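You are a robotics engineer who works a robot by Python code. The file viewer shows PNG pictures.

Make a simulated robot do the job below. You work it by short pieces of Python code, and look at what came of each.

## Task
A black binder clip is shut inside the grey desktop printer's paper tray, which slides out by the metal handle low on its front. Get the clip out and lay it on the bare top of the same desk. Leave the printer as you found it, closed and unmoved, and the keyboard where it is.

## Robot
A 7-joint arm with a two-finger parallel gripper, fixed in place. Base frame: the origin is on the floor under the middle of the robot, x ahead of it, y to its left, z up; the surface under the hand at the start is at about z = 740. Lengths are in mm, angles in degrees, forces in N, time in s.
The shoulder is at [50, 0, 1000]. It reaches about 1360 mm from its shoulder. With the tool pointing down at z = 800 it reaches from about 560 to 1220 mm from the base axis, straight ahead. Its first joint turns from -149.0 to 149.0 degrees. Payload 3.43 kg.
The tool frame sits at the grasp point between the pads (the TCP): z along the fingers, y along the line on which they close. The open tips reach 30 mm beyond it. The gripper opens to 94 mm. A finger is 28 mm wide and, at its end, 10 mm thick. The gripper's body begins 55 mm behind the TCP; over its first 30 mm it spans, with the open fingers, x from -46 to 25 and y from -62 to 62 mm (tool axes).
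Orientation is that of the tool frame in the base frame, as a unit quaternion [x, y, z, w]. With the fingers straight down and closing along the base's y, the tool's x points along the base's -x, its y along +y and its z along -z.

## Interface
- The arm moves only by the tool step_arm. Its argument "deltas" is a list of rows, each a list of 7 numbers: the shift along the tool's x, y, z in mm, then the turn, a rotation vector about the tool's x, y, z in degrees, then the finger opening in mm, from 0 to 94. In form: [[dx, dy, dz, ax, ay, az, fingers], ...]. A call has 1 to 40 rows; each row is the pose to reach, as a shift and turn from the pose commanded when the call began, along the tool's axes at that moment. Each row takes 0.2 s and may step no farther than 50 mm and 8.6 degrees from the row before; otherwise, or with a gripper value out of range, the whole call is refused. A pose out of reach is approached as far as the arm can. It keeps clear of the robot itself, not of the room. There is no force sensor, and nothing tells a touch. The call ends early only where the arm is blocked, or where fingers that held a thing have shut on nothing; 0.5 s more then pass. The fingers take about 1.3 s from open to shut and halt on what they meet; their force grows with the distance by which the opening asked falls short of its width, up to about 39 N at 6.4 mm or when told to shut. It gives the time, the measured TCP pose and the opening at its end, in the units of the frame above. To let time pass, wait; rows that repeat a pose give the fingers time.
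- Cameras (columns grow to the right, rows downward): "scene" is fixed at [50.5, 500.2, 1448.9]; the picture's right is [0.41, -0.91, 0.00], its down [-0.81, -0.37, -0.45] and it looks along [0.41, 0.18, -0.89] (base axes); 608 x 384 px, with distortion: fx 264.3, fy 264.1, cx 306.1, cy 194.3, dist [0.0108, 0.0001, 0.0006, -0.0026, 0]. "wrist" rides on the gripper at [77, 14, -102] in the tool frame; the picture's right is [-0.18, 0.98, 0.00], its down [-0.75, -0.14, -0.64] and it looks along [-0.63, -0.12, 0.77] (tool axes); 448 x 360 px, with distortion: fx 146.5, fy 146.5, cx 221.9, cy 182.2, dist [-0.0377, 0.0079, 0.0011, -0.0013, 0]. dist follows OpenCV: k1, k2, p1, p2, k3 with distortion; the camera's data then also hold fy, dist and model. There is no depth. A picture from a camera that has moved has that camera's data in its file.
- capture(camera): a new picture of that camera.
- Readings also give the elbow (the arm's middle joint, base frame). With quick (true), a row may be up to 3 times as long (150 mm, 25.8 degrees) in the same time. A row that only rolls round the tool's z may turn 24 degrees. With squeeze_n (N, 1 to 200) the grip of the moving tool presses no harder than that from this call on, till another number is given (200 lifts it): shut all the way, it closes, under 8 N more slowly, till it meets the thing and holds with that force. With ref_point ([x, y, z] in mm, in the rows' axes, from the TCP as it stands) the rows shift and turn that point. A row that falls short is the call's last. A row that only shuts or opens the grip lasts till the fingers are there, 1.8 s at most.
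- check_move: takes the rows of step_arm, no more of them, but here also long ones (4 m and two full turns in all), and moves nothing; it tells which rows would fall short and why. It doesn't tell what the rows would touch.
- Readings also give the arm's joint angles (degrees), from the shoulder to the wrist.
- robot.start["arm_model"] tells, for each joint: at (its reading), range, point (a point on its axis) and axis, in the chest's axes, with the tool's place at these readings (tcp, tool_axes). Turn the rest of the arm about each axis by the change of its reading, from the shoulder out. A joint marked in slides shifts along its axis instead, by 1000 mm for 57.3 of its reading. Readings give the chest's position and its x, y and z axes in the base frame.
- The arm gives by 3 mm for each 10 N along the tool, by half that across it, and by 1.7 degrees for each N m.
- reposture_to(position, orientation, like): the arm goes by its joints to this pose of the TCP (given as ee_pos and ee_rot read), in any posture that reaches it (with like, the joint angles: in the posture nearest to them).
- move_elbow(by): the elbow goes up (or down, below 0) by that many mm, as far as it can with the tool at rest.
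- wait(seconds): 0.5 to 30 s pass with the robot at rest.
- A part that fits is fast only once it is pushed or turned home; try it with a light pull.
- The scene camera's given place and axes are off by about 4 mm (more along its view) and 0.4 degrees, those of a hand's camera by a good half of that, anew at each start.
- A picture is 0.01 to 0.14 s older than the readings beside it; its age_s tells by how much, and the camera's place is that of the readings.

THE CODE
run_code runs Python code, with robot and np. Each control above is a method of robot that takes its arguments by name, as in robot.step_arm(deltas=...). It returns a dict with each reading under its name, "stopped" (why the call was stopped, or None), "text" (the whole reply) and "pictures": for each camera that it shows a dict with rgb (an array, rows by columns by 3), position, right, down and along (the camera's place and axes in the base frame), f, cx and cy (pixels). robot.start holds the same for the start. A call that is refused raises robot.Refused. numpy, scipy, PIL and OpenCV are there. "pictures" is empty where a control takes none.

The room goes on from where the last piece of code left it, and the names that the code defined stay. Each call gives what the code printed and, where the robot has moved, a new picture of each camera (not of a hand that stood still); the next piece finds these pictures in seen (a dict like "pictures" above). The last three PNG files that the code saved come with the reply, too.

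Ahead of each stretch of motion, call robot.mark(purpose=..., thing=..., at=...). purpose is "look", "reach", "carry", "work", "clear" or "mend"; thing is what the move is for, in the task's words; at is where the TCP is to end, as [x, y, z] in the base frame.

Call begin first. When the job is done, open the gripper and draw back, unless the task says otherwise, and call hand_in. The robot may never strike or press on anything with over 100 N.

Request:
begin()

```text
The code runs in /workdir/runs/start0.
time_s: 0.0
ee_pos: [475.3, 532.0, 939.9]
ee_rot: [-0.001, 1.0, 0.0, 0.001]
grip_width: 93.8
joint angles: [-51.4, 101.6, 5.6, 5.6, 0.0, -101.5, 51.3]
elbow: [413.7, 455.2, 1119.0]
chest position: [-0.6, -0.7, 1000.2]
chest axes: [[1.0, 0.0, 0.0], [0.0, 1.0, 0.0], [0.0, 0.0, 1.0]]
at 0 s; pictures: scene, wrist
```

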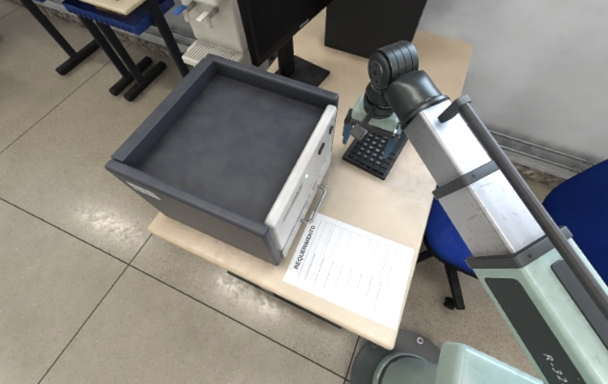

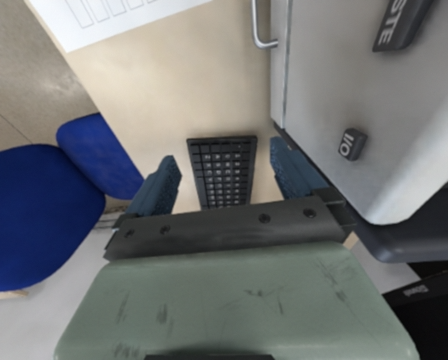

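```python
import numpy as np, cv2
from PIL import Image
s=robot.start
for k,v in s.items():
    if k!='pictures': print(k,v)
for n,p in s['pictures'].items():
    print(n,{k:v for k,v in p.items() if k!='rgb'})
def up(p,name,box=None,sc=3):
    im=Image.fromarray(p['rgb'].astype(np.uint8))
    if box: im=im.crop(box)
    im=im.resize((int(im.width*sc),int(im.height*sc)),Image.BICUBIC); im.save(name)
up(s['pictures']['scene'],'a.png',None,2.6)
up(s['pictures']['scene'],'b.png',(240,90,440,340),5)
up(s['pictures']['wrist'],'c.png',None,3)
```

```text
stopped None
text time_s: 0.0
ee_pos: [475.3, 532.0, 939.9]
ee_rot: [-0.001, 1.0, 0.0, 0.001]
grip_width: 93.8
joint angles: [-51.4, 101.6, 5.6, 5.6, 0.0, -101.5, 51.3]
elbow: [413.7, 455.2, 1119.0]
chest position: [-0.6, -0.7, 1000.2]
chest axes: [[1.0, 0.0, 0.0], [0.0, 1.0, 0.0], [0.0, 0.0, 1.0]]
time_s 0.0
ee_pos [475.3, 532.0, 939.9]
ee_rot [-0.001, 1.0, 0.0, 0.001]
grip_width 93.8
joint angles [-51.4, 101.6, 5.6, 5.6, 0.0, -101.5, 51.3]
elbow [413.7, 455.2, 1119.0]
chest position [-0.6, -0.7, 1000.2]
chest axes [[1.0, 0.0, 0.0], [0.0, 1.0, 0.0], [0.0, 0.0, 1.0]]
arm_model {'at': [-51.38, 101.61, 5.58, 5.58, -0.04, -101.54, 51.32], 'range': [[-147.0, 147.0], [38.0, 138.0], [0.0, 19.0], [0.0, 19.0], [-164.0, 164.0], [-115.0, 115.0], [-172.0, 172.0]], 'point': [[50.0, 0.0, -130.0], [50.0, 0.0, 0.0], [341.9, 365.4, 96.1], [413.7, 455.3, 119.8], [413.7, 455.3, 119.8], [474.9, 531.8, 139.9], [474.9, 531.8, 74.9]], 'axis': [[0.0, 0.0, -1.0], [0.7813, -0.6242, 0.0], [0.6114, 0.7653, 0.2013], [0.6114, 0.7653, 0.2013], [0.6114, 0.7653, 0.2013], [0.7812, -0.6243, 0.0008], [0.0014, 0.0005, -1.0]], 'slides': [False, False, True, True, False, False, False], 'tcp': [475.1, 531.9, -60.1], 'tool_axes': [[-1.0, -0.0009, -0.0014], [-0.0009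, 1.0, 0.0005], [0.0014, 0.0005, -1.0]]}
scene {'position': array([  50.5,  500.2, 1448.9]), 'right': array([ 0.4125, -0.911 ,  0.    ]), 'down': array([-0.8149, -0.369 , -0.4469]), 'along': array([ 0.4071,  0.1843, -0.8946]), 'f': 264.3, 'cx': 306.1, 'cy': 194.3, 'fy': 264.1, 'dist': array([ 0.0108,  0.0001,  0.0006, -0.0026,  0.    ]), 'model': 'radial', 'age_s': 0.054}
wrist {'position': array([ 399.5,  547.2, 1041.2]), 'right': array([1.839e-01, 9.830e-01, 8.000e-04]), 'down': array([ 0.753 , -0.1415,  0.6427]), 'along': array([ 0.6318, -0.1177, -0.7662]), 'f': 146.5, 'cx': 221.9, 'cy': 182.2, 'fy': 146.5, 'dist': array([-0.0377,  0.0079,  0.0011, -0.0013,  0.    ]), 'model': 'radial', 'age_s': 0.05}
at 0 s; pictures: a.png, b.png, c.png
```

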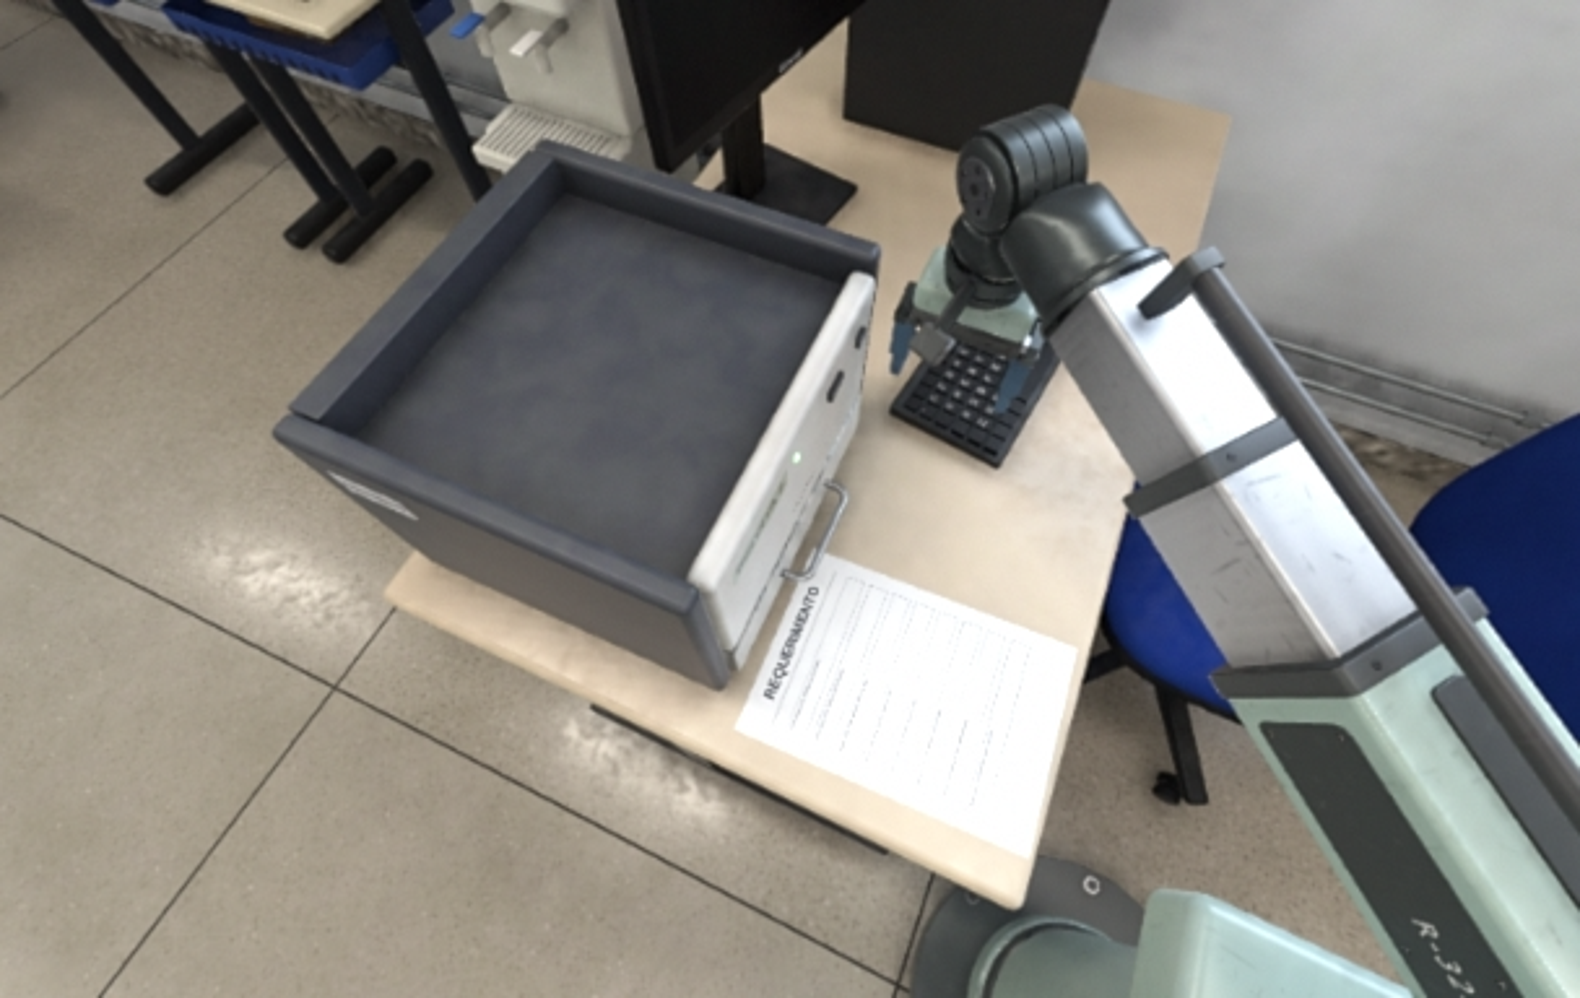

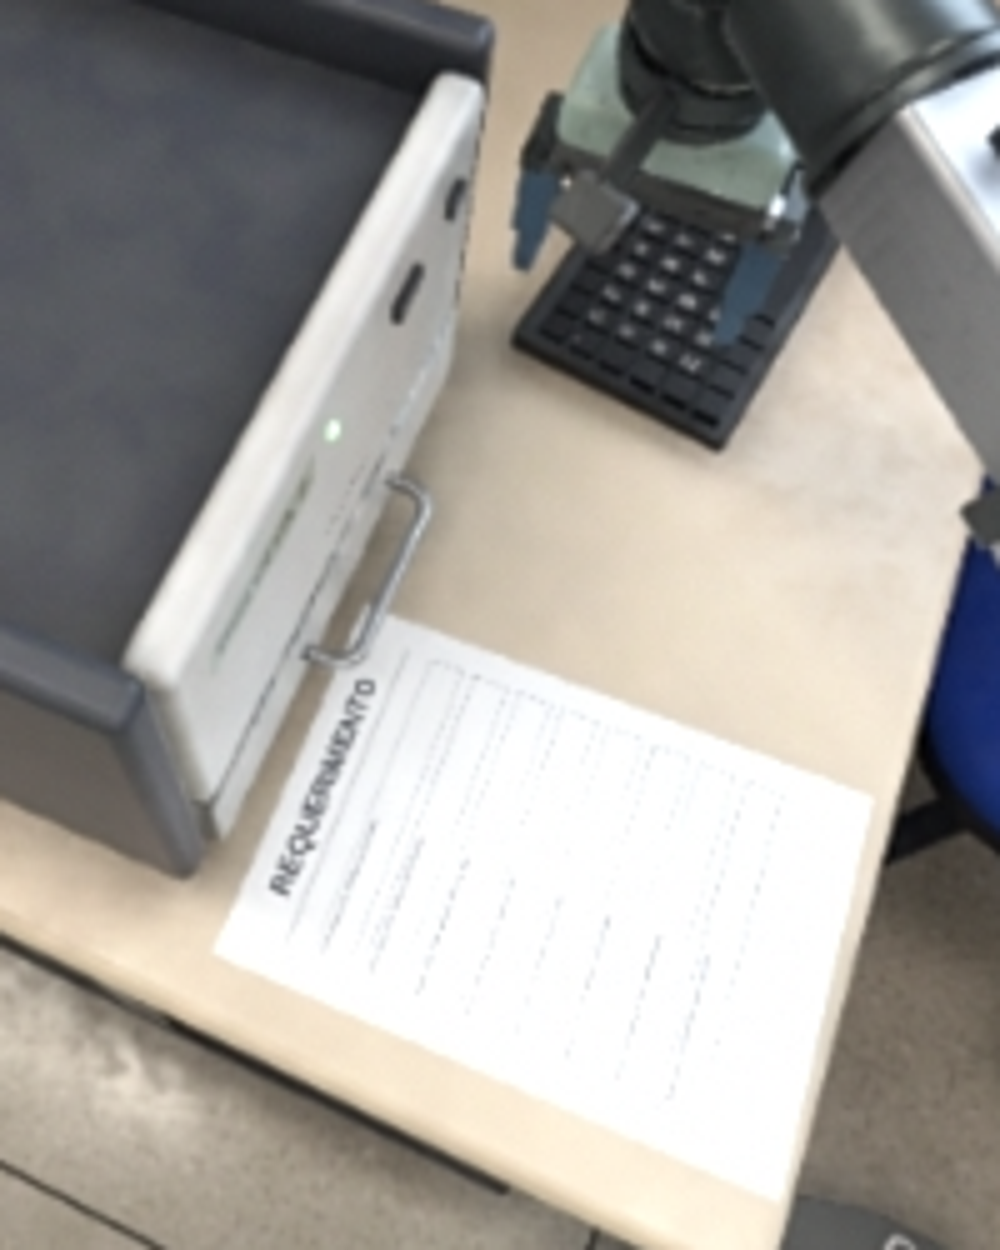

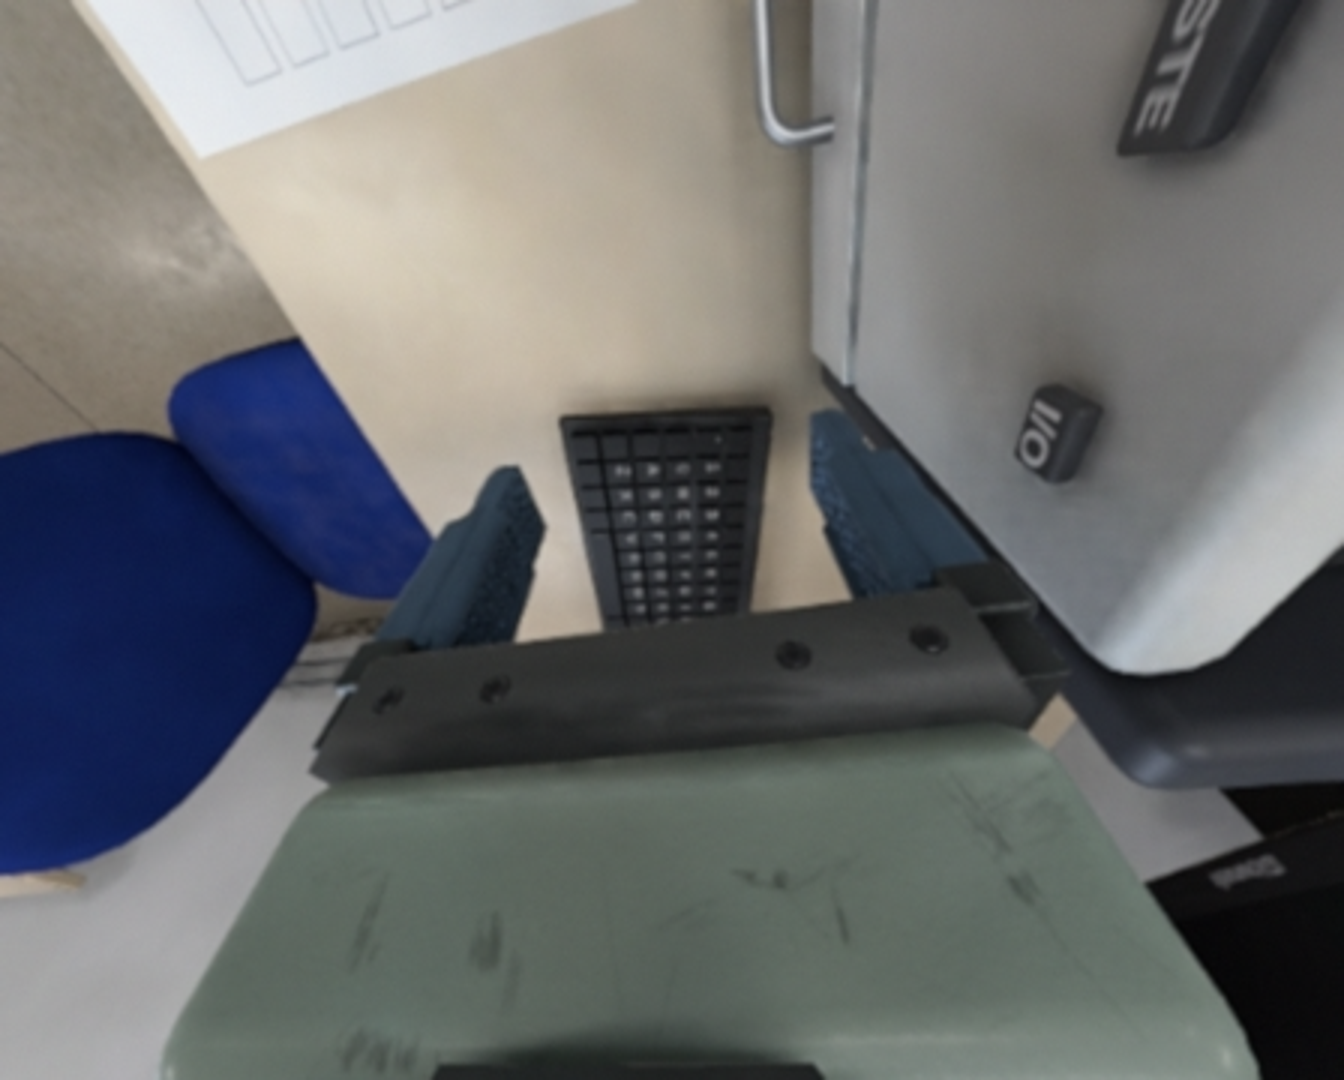

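```python
from scipy.spatial.transform import Rotation as Rot, Slerp
np.set_printoptions(precision=1,suppress=True,linewidth=150)
def KD(p):
    return np.array([[p['f'],0,p['cx']],[0,p.get('fy',p['f']),p['cy']],[0,0,1.]]),np.array(p['dist'],float)
def RM(p): 
    M=np.array([p['right'],p['down'],p['along']],float).T
    U,_,Vt=np.linalg.svd(M); return U@Vt
def ray(p,uv):
    K,D=KD(p)
    n=cv2.undistortPointsIter(np.array([[uv]],float),K,D,None,None,(3,100,1e-9))[0,0]
    d=RM(p)@np.array([n[0],n[1],1]); return np.array(p['position'],float),d/np.linalg.norm(d)
def onpl(p,uv,val,ax=2):
    o,d=ray(p,uv); return o+d*(val-o[ax])/d[ax]
def proj(p,P):
    K,D=KD(p); P=np.atleast_2d(np.array(P,float))
    c=(P-p['position'])@RM(p)
    return cv2.projectPoints(c,np.zeros(3),np.zeros(3),K,D)[0][:,0]
def tri(*obs):
    A=np.zeros((3,3));b=np.zeros(3);rs=[]
    for p,uv in obs:
        o,d=ray(p,uv);M=np.eye(3)-np.outer(d,d);A+=M;b+=M@o;rs.append((o,M))
    X=np.linalg.solve(A,b); return X,[round(float(np.linalg.norm(M@(X-o))),1) for o,M in rs]
def px(x,y,sc,x0=0,y0=0): return (x0+(x+.5)/sc-.5,y0+(y+.5)/sc-.5)
S0=s['pictures']['scene'];W0=s['pictures']['wrist']
B=lambda x,y:px(x,y,5,240,90); C=lambda x,y:px(x,y,3); A=lambda x,y:px(x,y,2.6)
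for n,a,b in [('paper',B(873,797),C(200,157)),('kb1',B(513,338),C(771,409)),('kb2',B(722,445),C(559,417)),('post',B(390,478),C(833,128)),('hcorner',B(426,500),C(776,134)),('IO',B(455,198),C(1040,430))]:
    print(n,*tri((S0,a),(W0,b)))
for n,a in [('paper',B(873,797)),('p2',B(213,950)),('p3',B(778,1200)),('p4',B(365,605)),('desk c1',A(1018,905)),('desk c2',A(385,597)),('desk c3',A(1230,117)),('prn corner',B(190,877))]:
    print(n,onpl(S0,a,740))
up(S0,'a.png',(285,165,345,235),14)
up(W0,'b.png',(230,0,330,140),8)
```

```text
paper [340.6 311.9 743.7] [1.3, 1.3]
kb1 [519.4 591.3 774.5] [0.6, 0.6]
kb2 [507.6 451.9 758.8] [2.2, 2.2]
post [391.6 619.8 788. ] [1.3, 1.3]
hcorner [389.3 596.6 783.1] [1.5, 1.5]
IO [454.3 619.3 956.1] [1.8, 1.8]
paper [343.1 309.9 740. ]
p2 [123.8 600.8 740. ]
p3 [132.6 303.7 740. ]
p4 [332.6 607.2 740. ]
desk c1 [ 92.5 301.9 740. ]
desk c2 [  91.5 1003.5  740. ]
desk c3 [1294.8  300.1  740. ]
prn corner [151.9 628.6 740. ]
at 0 s; pictures: a.png, b.png
```

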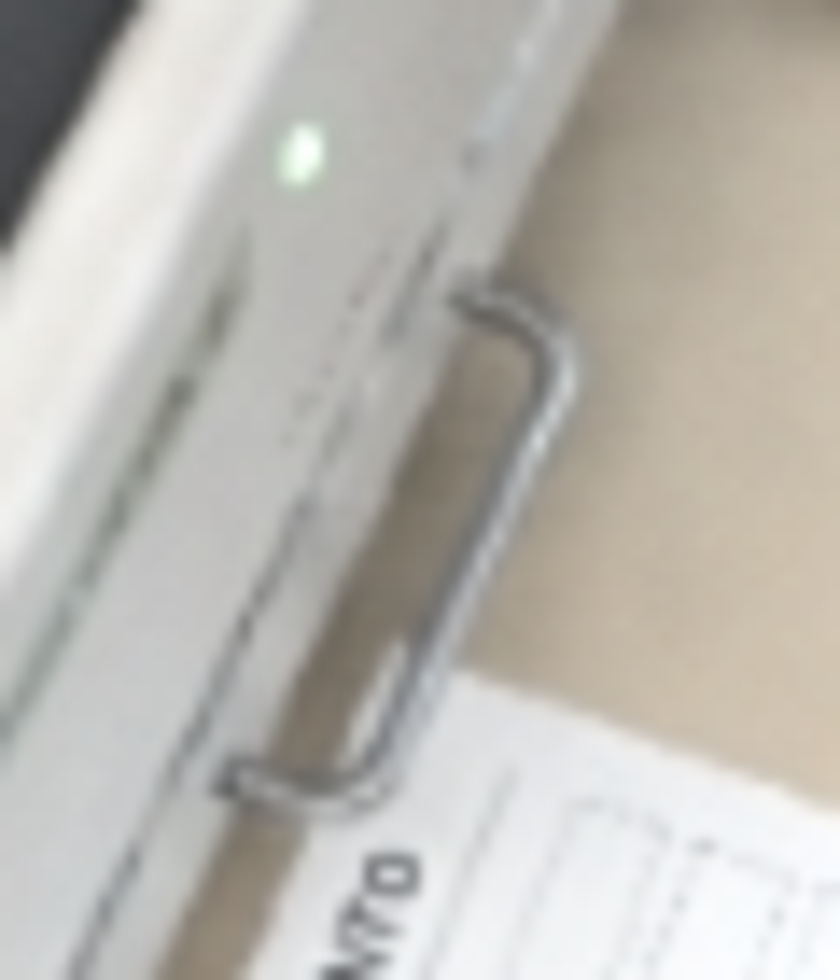

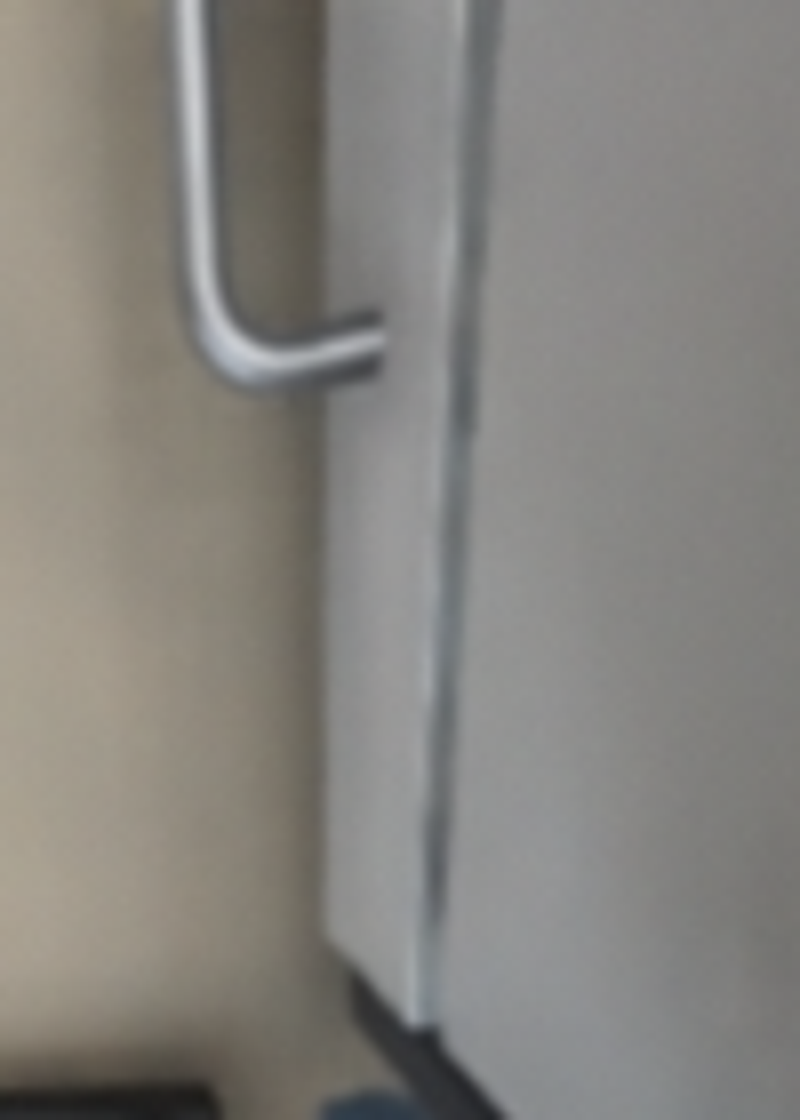

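```python
D_=lambda x,y:px(x,y,14,285,165); E_=lambda x,y:px(x,y,8,230,0)
print('post far',*tri((S0,D_(455,292)),(W0,E_(383,342))))
for z in (780,785,790):
    print('z',z)
    for n,a in [('postfar',D_(455,292)),('postnear',D_(220,778)),('bar1',D_(545,425)),('bar2',D_(400,725))]:
        print(' S',n,onpl(S0,a,z))
    for n,a in [('postfar',E_(383,342)),('bar1',E_(195,0)),('bar2',E_(205,260))]:
        print(' W',n,onpl(W0,a,z))
# printer bottom edges
for n,a in [('side bottom front',A(722,690)),('side bottom back',A(425,560))]:
    print(n,onpl(S0,a,742))
for z in (980,1000,1020):
    print(z,[onpl(S0,A(*a),z) for a in [(273,430),(690,605),(880,245),(543,140)]])
for y in (618,622,626):
    print(y,[onpl(W0,E_(*a),y,1) for a in [(325,0),(325,935),(415,1028),(465,0)]])
print('tray front bottom',[onpl(W0,E_(*a),750) for a in [(325,0),(325,935)]],[onpl(S0,B(*a),750) for a in [(222,835),(447,370)]])
```

```text
post far [391.6 621.1 785.3] [0.9, 0.9]
z 780
 S postfar [394.  621.2 780. ]
 S postnear [277.5 620.3 780. ]
 S bar1 [373.4 592.5 780. ]
 S bar2 [301.8 593.1 780. ]
 W postfar [391.6 623.6 780. ]
 W bar1 [349.  595.1 780. ]
 W bar2 [376.7 595.2 780. ]
z 785
 S postfar [391.4 620.3 785. ]
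 S postnear [275.8 619.4 785. ]
 S bar1 [371.  591.8 785. ]
 S bar2 [299.9 592.4 785. ]
 W postfar [391.8 622.2 785. ]
 W bar1 [350.  594.2 785. ]
 W bar2 [377.1 594.3 785. ]
z 790
 S postfar [388.9 619.4 790. ]
 S postnear [274.1 618.5 790. ]
 S bar1 [368.6 591.1 790. ]
 S bar2 [298.1 591.7 790. ]
 W postfar [391.9 620.7 790. ]
 W bar1 [350.9 593.3 790. ]
 W bar2 [377.6 593.3 790. ]
side bottom front [151.2 628.6 742. ]
side bottom back [143.4 990.4 742. ]
980 [array([ 153.7, 1005.3,  980. ]), array([161. , 633.3, 980. ]), array([546.6, 638.5, 980. ]), array([ 541.2, 1008.8,  980. ])]
1000 [array([ 149.3,  983.8, 1000. ]), array([ 156.3,  627.7, 1000. ]), array([ 525.5,  632.6, 1000. ]), array([ 520.3,  987.1, 1000. ])]
1020 [array([ 144.9,  962.2, 1020. ]), array([ 151.5,  622. , 1020. ]), array([ 504.3,  626.7, 1020. ]), array([ 499.3,  965.4, 1020. ])]
618 [array([349.4, 618. , 763.5]), array([489.6, 618. , 769.1]), array([488. , 618. , 831.8]), array([363.9, 618. , 827.9])]
622 [array([346.5, 622. , 747.8]), array([494.7, 622. , 753.8]), array([493., 622., 820.]), array([361.9, 622. , 815.8])]
626 [array([343.7, 626. , 732.1]), array([499.8, 626. , 738.4]), array([498. , 626. , 808.2]), array([359.9, 626. , 803.8])]
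tray front bottom [array([346.9, 621.4, 750. ]), array([495.9, 623. , 750. ])] [array([176.9, 621.4, 750. ]), array([496.5, 623.1, 750. ])]
at 0 s; pictures: none, as the robot has not moved
```

```python
R0=Rot.from_quat(s['ee_rot']).as_matrix();p0=np.array(s['ee_pos'])
WT=dict(W0);WT['position']=R0.T@(W0['position']-p0)
for k in('right','down','along'):WT[k]=R0.T@W0[k]
print(WT['position'])
for n,a in [('railL',(365,655)),('railR',(955,587))]: print(n,onpl(WT,C(*a),-55))
for n,a in [('tipL',(500,466)),('tipL2',(520,467)),('tipL3',(547,525)),('tipR',(812,413)),('tipR2',(835,410)),('tipR3',(811,485))]: print(n,onpl(WT,C(*a),30))
for x in (14,20,25):
  print(x)
  for n,a in [('railL',(365,655)),('railR',(955,587)),('railL back',(310,770)),('railR back',(1040,705)),('greenL',(320,792)),('greenR',(1030,735)),('greenL2',(165,1060)),('greenR2',(1255,1050)),('carR',(1035,600)),('carR2',(1000,563)),('carR3',(1068,672)),('fingL',(378,640)),('fingL2',(445,530))]: print('  ',n,onpl(WT,C(*a),x,0))
for z in (755,760,765):
    print(z,[onpl(W0,C(*a),z) for a in [(771,409),(559,417),(604,628)]],[onpl(S0,B(*a),z) for a in [(513,338),(722,445)]])
up(S0,'a.png',(330,30,450,190),8)
up(W0,'b.png',(90,120,380,280),5)
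```

```text
[  75.6   15.4 -101.5]
railL [ 23.1 -48.7 -55. ]
railR [ 21.7  49.7 -55. ]
tipL [ 13.6 -53.8  30. ]
tipL2 [ 12.  -47.3  30. ]
tipL3 [-13.2 -47.   30. ]
tipR [13.1 49.8 30. ]
tipR2 [12.8 56.9 30. ]
tipR3 [-13.7  50.   30. ]
14
   railL [ 14.  -59.8 -46.9]
   railR [ 14.   54.6 -48.4]
   railL back [ 14.  -56.5 -70.5]
   railR back [ 14.   55.  -70.9]
   greenL [ 14.  -52.  -74.2]
   greenR [ 14.   51.5 -74.7]
   greenL2 [  14.   -52.4 -101.8]
   greenR2 [  14.    52.8 -101.2]
   carR [ 14.   64.9 -53.3]
   carR2 [ 14.   64.4 -44.2]
   carR3 [ 14.   61.4 -66.6]
   fingL [ 14.  -58.9 -43.1]
   fingL2 [ 14.  -59.3  -4.7]
20
   railL [ 20.  -52.5 -52.2]
   railR [ 20.   50.8 -53.6]
   railL back [ 20.  -49.5 -73.5]
   railR back [ 20.   51.1 -73.9]
   greenL [ 20.  -45.4 -76.9]
   greenR [ 20.   47.9 -77.3]
   greenL2 [  20.   -45.8 -101.7]
   greenR2 [  20.    49.1 -101.2]
   carR [ 20.   60.1 -58. ]
   carR2 [ 20.   59.7 -49.8]
   carR3 [ 20.   56.9 -70. ]
   fingL [ 20.  -51.6 -48.8]
   fingL2 [ 20.  -52.  -14.1]
25
   railL [ 25.  -46.4 -56.6]
   railR [ 25.   47.6 -57.9]
   railL back [ 25.  -43.6 -76. ]
   railR back [ 25.   47.9 -76.4]
   greenL [ 25.  -40.  -79.1]
   greenR [ 25.   45.  -79.5]
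   greenL2 [  25.   -40.3 -101.7]
   greenR2 [  25.    46.1 -101.3]
   carR [ 25.   56.1 -61.9]
   carR2 [ 25.   55.7 -54.4]
   carR3 [ 25.   53.2 -72.8]
   fingL [ 25.  -45.6 -53.6]
   fingL2 [ 25. -46. -22.]
755 [array([528.3, 595.1, 755. ]), array([507.4, 452.4, 755. ]), array([727.5, 421.9, 755. ])] [array([532.8, 593.3, 755. ]), array([512.1, 450.2, 755. ])]
760 [array([526. , 594.3, 760. ]), array([505.5, 454.1, 760. ]), array([721.8, 424.1, 760. ])] [array([529.3, 592.6, 760. ]), array([508.8, 450.5, 760. ])]
765 [array([523.8, 593.4, 765. ]), array([503.6, 455.7, 765. ]), array([716.1, 426.3, 765. ])] [array([525.8, 592. , 765. ]), array([505.4, 450.9, 765. ])]
at 0 s; pictures: a.png, b.png
```

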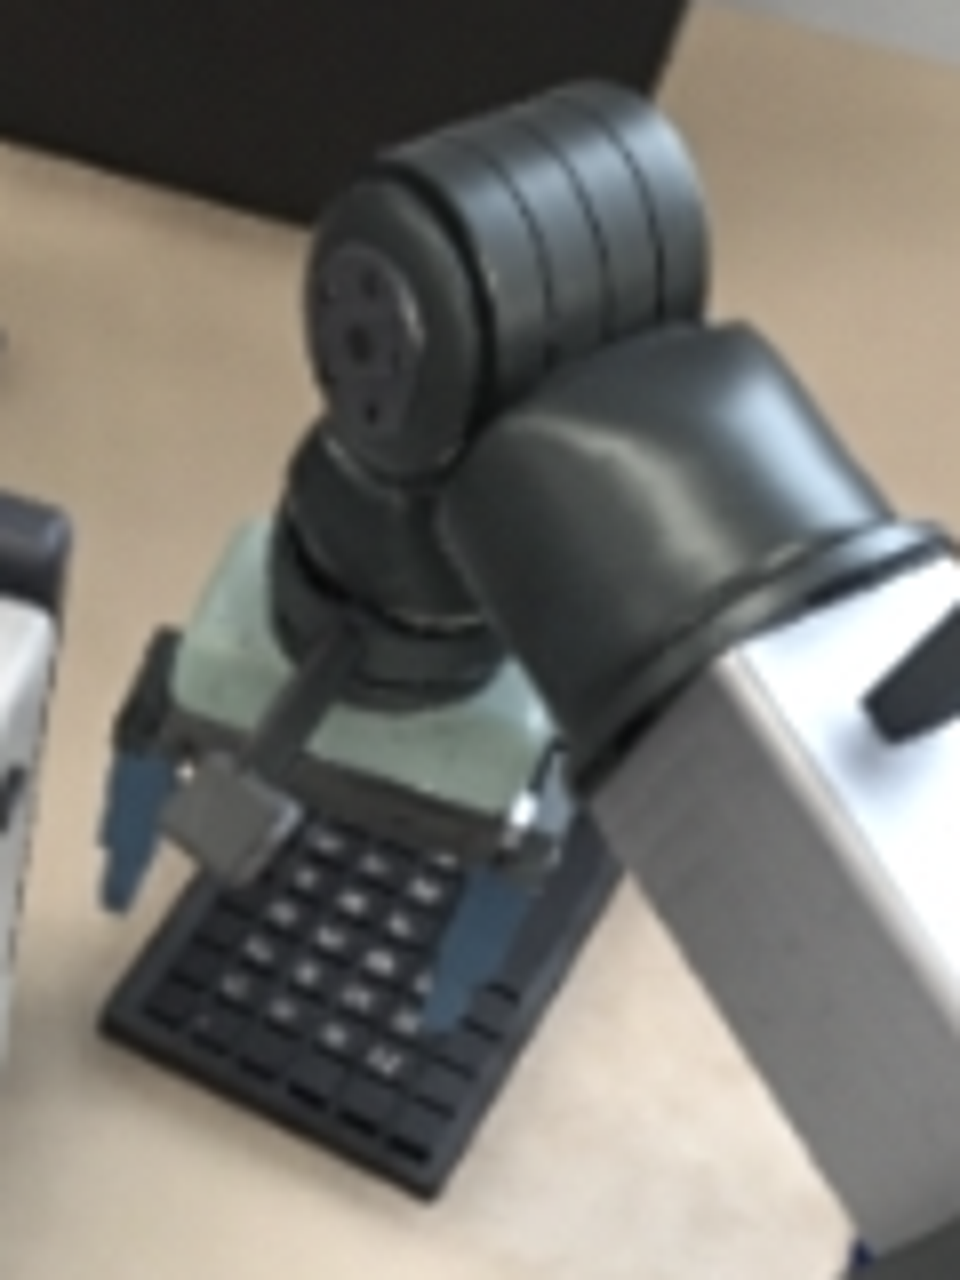

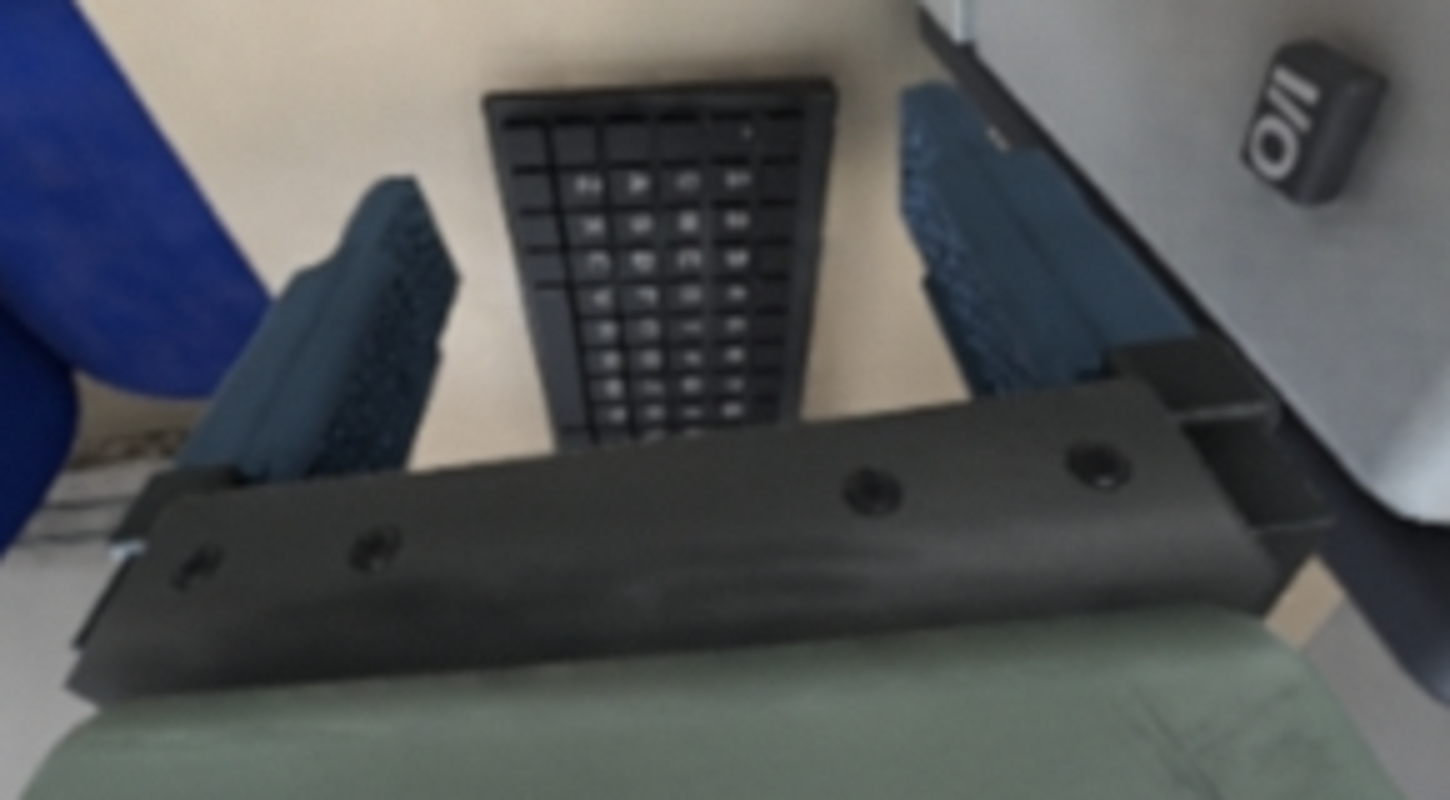

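```python
import itertools
def box(x,y,z): return np.array(list(itertools.product(x,y,z)),float)
def cyl(r,zs): return np.array([[r*np.cos(a),r*np.sin(a),z] for a in np.linspace(0,2*np.pi,24) for z in zs])
def parts(w):
    return dict(tip=box((-14,14),(-w/2-10,w/2+10),(-5,30)),fing=box((-14,14),(-w/2-15,w/2+15),(-55,-3)),
      rail=box((-25,25),(-50,50),(-77,-55)),body=box((-46,25),(-50,50),(-130,-72)),cam=box((62,100),(-4,32),(-125,-92)),wr=cyl(52,(-130,-250)))
def Rtp(th,ph):
    th,ph=np.radians([th,ph])
    y=np.array([0,np.cos(th),np.sin(th)]);z=np.cos(ph)*np.array([0,np.sin(th),-np.cos(th)])+np.sin(ph)*np.array([-1,0,0.])
    return np.array([np.cross(y,z),y,z]).T
for th in (25,30,35,40,45):
  for ph in (0,20,30,40,45):
    R=Rtp(th,ph);bar=np.array([345,593.,785]);p=bar-14*R[:,2]
    P={k:v@R.T+p for k,v in parts(26).items()}
    w=p-200*R[:,2];ymin=np.sqrt(502**2-(w[0]-50)**2-(w[2]-1000)**2)
    print(th,ph,'pull',round(w[1]-ymin),{k:round(621-v[:,1].max()) for k,v in P.items()},'z',round(min(v[:,2].min() for v in P.values())-742))
```

```text
25 0 pull 97 {'tip': 0, 'fing': 10, 'rail': 12, 'body': 19, 'cam': 44, 'wr': 42} z 19
25 20 pull 168 {'tip': -1, 'fing': 7, 'rail': 6, 'body': 10, 'cam': 50, 'wr': 38} z 15
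25 30 pull 218 {'tip': -2, 'fing': 6, 'rail': 3, 'body': 4, 'cam': 51, 'wr': 33} z 14
25 40 pull 278 {'tip': -2, 'fing': 4, 'rail': -2, 'body': -2, 'cam': 50, 'wr': 25} z 14
25 45 pull 313 {'tip': -2, 'fing': 4, 'rail': -4, 'body': -5, 'cam': 49, 'wr': 21} z 14
30 0 pull 81 {'tip': 0, 'fing': 12, 'rail': 19, 'body': 28, 'cam': 53, 'wr': 55} z 18
30 20 pull 154 {'tip': -2, 'fing': 9, 'rail': 13, 'body': 17, 'cam': 61, 'wr': 50} z 14
30 30 pull 205 {'tip': -2, 'fing': 8, 'rail': 8, 'body': 10, 'cam': 62, 'wr': 44} z 13
30 40 pull 267 {'tip': -3, 'fing': 6, 'rail': 3, 'body': 3, 'cam': 61, 'wr': 35} z 13
30 45 pull 303 {'tip': -3, 'fing': 5, 'rail': 0, 'body': -1, 'cam': 60, 'wr': 30} z 13
35 0 pull 66 {'tip': 0, 'fing': 15, 'rail': 27, 'body': 36, 'cam': 63, 'wr': 68} z 17
35 20 pull 140 {'tip': -2, 'fing': 11, 'rail': 19, 'body': 24, 'cam': 71, 'wr': 62} z 14
35 30 pull 193 {'tip': -3, 'fing': 9, 'rail': 14, 'body': 17, 'cam': 72, 'wr': 54} z 13
35 40 pull 257 {'tip': -3, 'fing': 7, 'rail': 8, 'body': 8, 'cam': 71, 'wr': 45} z 12
35 45 pull 295 {'tip': -3, 'fing': 6, 'rail': 5, 'body': 3, 'cam': 70, 'wr': 39} z 12
40 0 pull 52 {'tip': 0, 'fing': 17, 'rail': 34, 'body': 45, 'cam': 72, 'wr': 81} z 16
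40 20 pull 128 {'tip': -2, 'fing': 14, 'rail': 26, 'body': 32, 'cam': 81, 'wr': 74} z 13
40 30 pull 182 {'tip': -3, 'fing': 12, 'rail': 20, 'body': 23, 'cam': 82, 'wr': 65} z 12
40 40 pull 249 {'tip': -3, 'fing': 9, 'rail': 13, 'body': 13, 'cam': 81, 'wr': 54} z 12
40 45 pull 288 {'tip': -3, 'fing': 8, 'rail': 10, 'body': 8, 'cam': 80, 'wr': 47} z 12
45 0 pull 41 {'tip': 0, 'fing': 20, 'rail': 41, 'body': 53, 'cam': 80, 'wr': 93} z 15
45 20 pull 117 {'tip': -2, 'fing': 16, 'rail': 32, 'body': 39, 'cam': 91, 'wr': 85} z 13
45 30 pull 173 {'tip': -3, 'fing': 14, 'rail': 26, 'body': 29, 'cam': 92, 'wr': 75} z 12
45 40 pull 242 {'tip': -3, 'fing': 11, 'rail': 19, 'body': 18, 'cam': 91, 'wr': 62} z 12
45 45 pull 283 {'tip': -3, 'fing': 10, 'rail': 15, 'body': 13, 'cam': 89, 'wr': 55} z 12
at 0 s; pictures: none, as the robot has not moved
```

```python
cmd=dict(p=np.array([475.1,531.9,939.9]),R=Rot.from_quat(s['ee_rot']).as_matrix(),w=94.)
def rows_of(poses):
    out=[]
    for p,R,w in poses:
        d=cmd['R'].T@(np.array(p,float)-cmd['p']);rv=Rot.from_matrix(cmd['R'].T@R).as_rotvec(degrees=True)
        out.append([*map(float,d),*map(float,rv),float(w)])
    return out
def ease(t): return 0.5-0.5*np.cos(np.pi*np.clip(t,0,1))
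def bez(P,u):
    P=[np.array(q,float) for q in P]
    while len(P)>1: P=[a*(1-u)+b*u for a,b in zip(P,P[1:])]
    return P[0]
def path(p1,R1=None,w1=None,n=10,via=(),rot=(0,1),wid=(0,1),start=None):
    c=start or cmd
    R1=c['R'] if R1 is None else R1; w1=c['w'] if w1 is None else w1
    sl=Slerp([0,1],Rot.from_matrix([c['R'],R1]));out=[]
    for i in range(1,n+1):
        t=i/n
        out.append((bez([c['p'],*via,p1],ease(t)),sl(ease((t-rot[0])/(rot[1]-rot[0]))).as_matrix(),c['w']+(w1-c['w'])*np.clip((t-wid[0])/(wid[1]-wid[0]),0,1)))
    return out
last={}
def run(poses,**kw):
    global last
    r=robot.step_arm(deltas=rows_of(poses),**kw);last=r
    p,R,w=poses[-1];cmd.update(p=np.array(p,float),R=R,w=w)
    Rm=Rot.from_quat(r['ee_rot']).as_matrix()
    print('stopped',r['stopped'],'t',r['time_s'],'pos',r['ee_pos'],'err',np.array(r['ee_pos'])-p,'rot err',Rot.from_matrix(Rm@R.T).as_rotvec(degrees=True),'grip',r['grip_width'],'q',r['joint angles'])
    if r['stopped']: print(r['text'])
    return r
def clear(poses,face=621):
    for p,R,w in poses:
        P={k:v@R.T+p for k,v in parts(w).items()}
        print(p,round(w),{k:round(face-v[:,1].max()) for k,v in P.items()},'z',round(min(v[:,2].min() for v in P.values())))
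RH=Rtp(40,40);bar=np.array([343,593.,785]);pg=bar-17*RH[:,2];pre=pg-45*RH[:,2]
P1=path(pre,RH,24,n=12,via=[pre-70*RH[:,2]],wid=(0,.7))
clear(P1)
print(robot.check_move(deltas=rows_of(P1+[(pg,RH,24)]+[(pg-[0,d,0],RH,24) for d in (50,100,150,200,220,240,260)]))['text'])
```

```text
[473.5 531.8 937.3] 86 {'tip': 36, 'fing': 31, 'rail': 40, 'body': 40, 'cam': 59, 'wr': 39} z 907
[468.8 531.6 929.7] 77 {'tip': 39, 'fing': 36, 'rail': 41, 'body': 42, 'cam': 63, 'wr': 43} z 897
[461.3 531.6 918. ] 69 {'tip': 42, 'fing': 40, 'rail': 44, 'body': 45, 'cam': 69, 'wr': 50} z 883
[451.6 532.3 903.5] 61 {'tip': 43, 'fing': 43, 'rail': 46, 'body': 48, 'cam': 77, 'wr': 58} z 865
[440.4 534.3 887.5] 52 {'tip': 43, 'fing': 46, 'rail': 48, 'body': 50, 'cam': 85, 'wr': 66} z 847
[428.4 537.6 871.6] 44 {'tip': 42, 'fing': 47, 'rail': 49, 'body': 50, 'cam': 92, 'wr': 73} z 830
[416.5 542.2 856.8] 36 {'tip': 40, 'fing': 47, 'rail': 48, 'body': 49, 'cam': 98, 'wr': 78} z 815
[405.5 547.6 844.2] 27 {'tip': 36, 'fing': 46, 'rail': 46, 'body': 47, 'cam': 102, 'wr': 80} z 804
[396.1 553.2 834.2] 24 {'tip': 31, 'fing': 42, 'rail': 43, 'body': 43, 'cam': 104, 'wr': 80} z 795
[388.9 558.  827. ] 24 {'tip': 26, 'fing': 38, 'rail': 40, 'body': 40, 'cam': 105, 'wr': 79} z 788
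[384.4 561.3 822.8] 24 {'tip': 22, 'fing': 35, 'rail': 38, 'body': 38, 'cam': 105, 'wr': 78} z 784
[382.9 562.5 821.4] 24 {'tip': 21, 'fing': 34, 'rail': 37, 'body': 37, 'cam': 105, 'wr': 78} z 783
would fall short: row 20 (row 20: joint 3, 4 at its end (1 is at the shoulder); short by 22.0 mm and 0.0 degrees; no clear posture reaches the last pose from here; it does with the tool turned by [-11.0, -6.0, 7.0] degrees about the base axes)
at 0 s; pictures: scene, wrist
```

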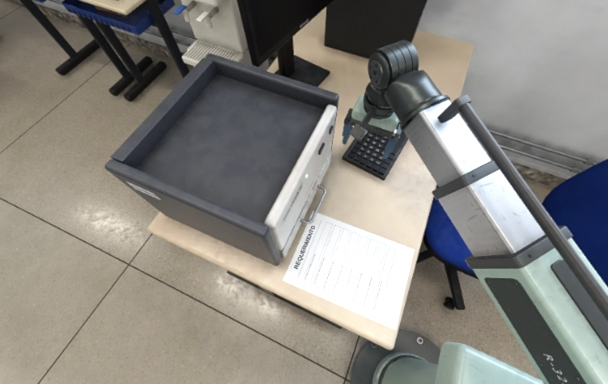

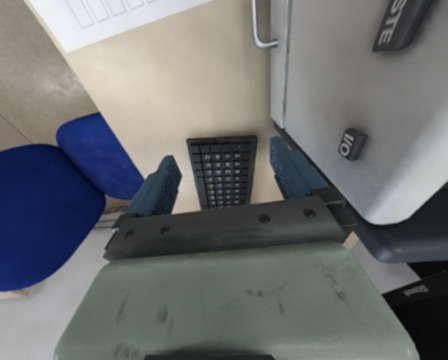

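```python
robot.mark(purpose="reach",thing="the paper tray's metal handle",at=[round(float(v),1) for v in pg])
P1=path(pre,RH,22,n=12,via=[pre-70*RH[:,2]],wid=(0,8/12))
r=run(P1)
W1=robot.capture(camera='wrist')['pictures']['wrist'];S1=robot.capture(camera='scene')['pictures']['scene']
def over(p,name,pts,box=None,sc=3):
    im=Image.fromarray(p['rgb'].astype(np.uint8));x0=y0=0
    if box: im=im.crop(box);x0,y0=box[:2]
    a=np.array(im.resize((int(im.width*sc),int(im.height*sc)),Image.BICUBIC))
    for u,v in proj(p,pts): cv2.circle(a,(int(round((u-x0+.5)*sc-.5)),int(round((v-y0+.5)*sc-.5))),3,(255,0,0),-1)
    Image.fromarray(a).save(name)
hp=np.array([[x,593,785] for x in (290,310,330,343,360,378)]+[[276,620.5,785],[391.6,621.1,785]])
over(W1,'a.png',hp);over(S1,'b.png',hp,(240,120,440,300),5)
```

```text
stopped None t 2.8 pos [381.9, 563.0, 821.0] err [-1.   0.5 -0.4] rot err [ 0.  -0.1 -0.2] grip 21.7 q [-45.3, 84.6, 4.5, 4.5, 53.4, -92.6, 28.8]
at 3 s; pictures: scene, wrist, a.png, b.png
```

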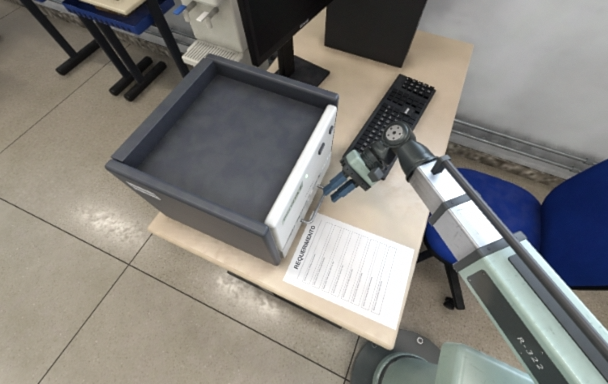

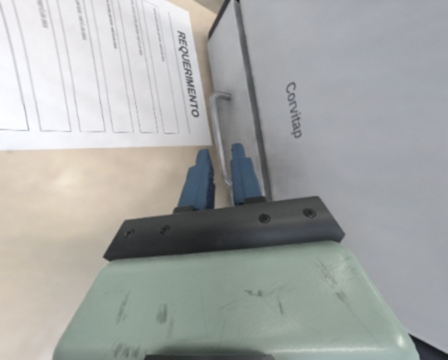

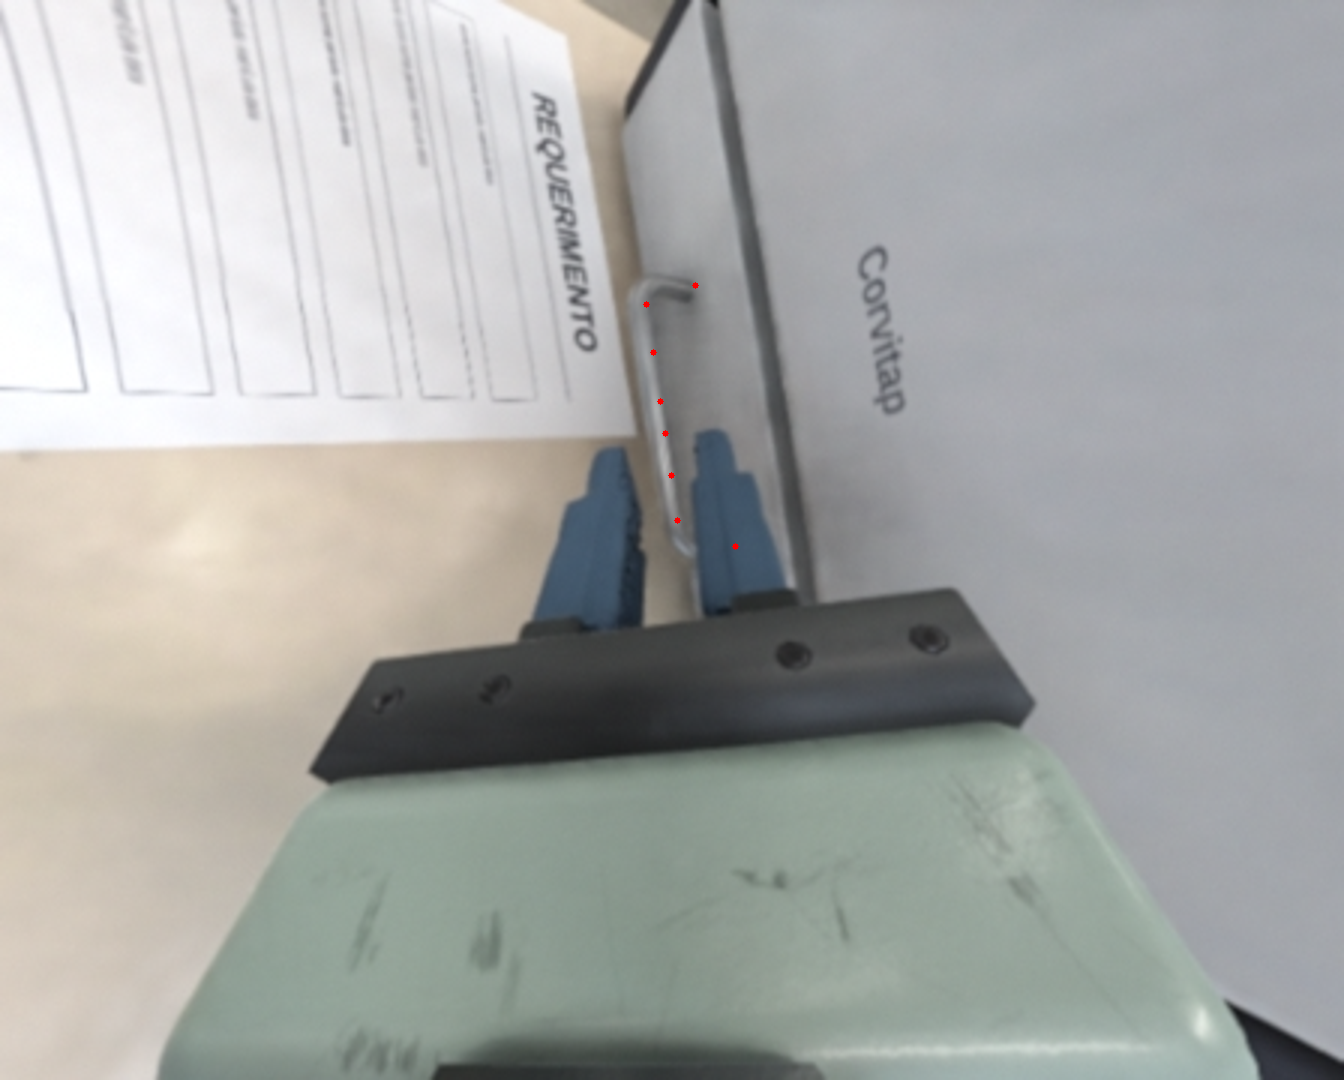

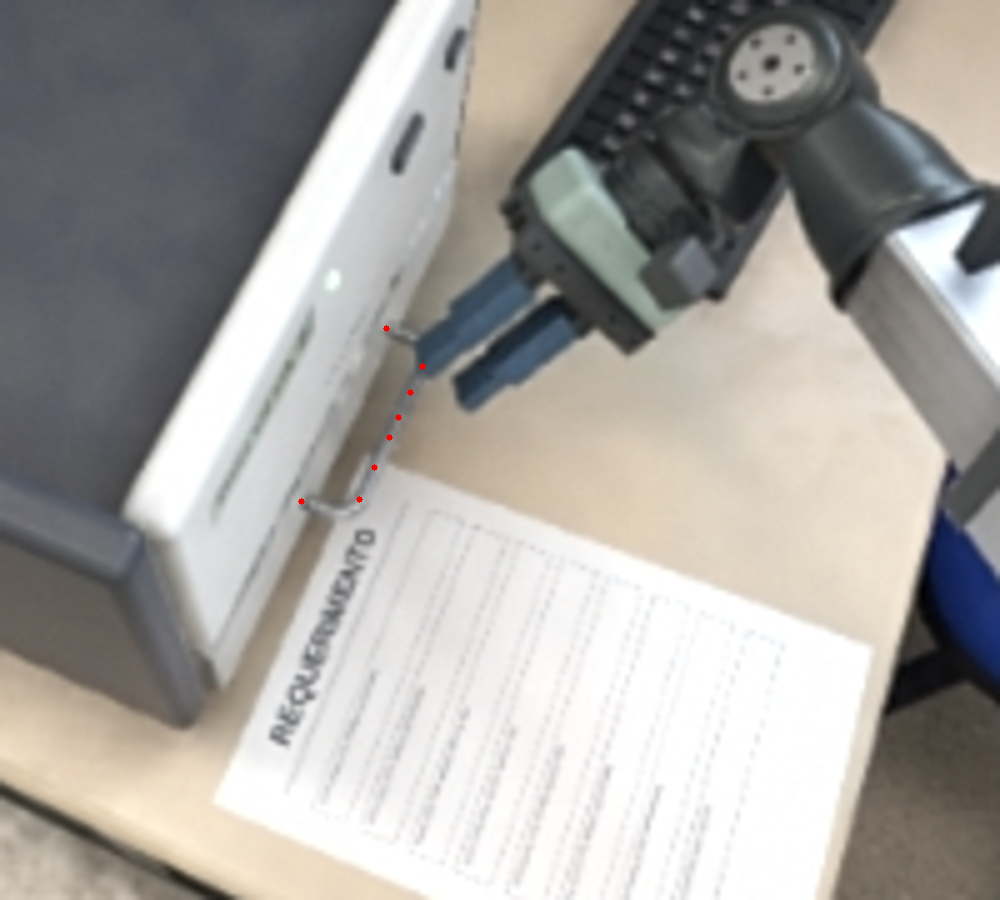

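```python
def tipsof(r):
    R=Rot.from_quat(r['ee_rot']).as_matrix();w=r['grip_width']
    return box((-14,14),(-w/2,w/2),(30,))@R.T+np.array(r['ee_pos'])
over(W1,'a.png',np.vstack([hp,tipsof(r)]),(180,80,280,200),9)
over(S1,'b.png',np.vstack([hp,tipsof(r)]),(295,165,365,230),14)
print('near post',*tri((S1,D_(220,778)),(W1,C(692,291))))
print('paper corner',*tri((S0,B(213,950)),(W1,C(567,35))))
print('tray corner',*tri((S0,B(222,835)),(W1,C(624,127))))
print(onpl(W1,C(636,436),742))
```

```text
near post [277.  620.2 782.3] [0.4, 0.4]
paper corner [123.2 599.3 743.4] [1.0, 1.0]
tray corner [175.4 618.9 754.5] [1.8, 1.8]
[331.  605.7 742. ]
at 3 s; pictures: a.png, b.png
```

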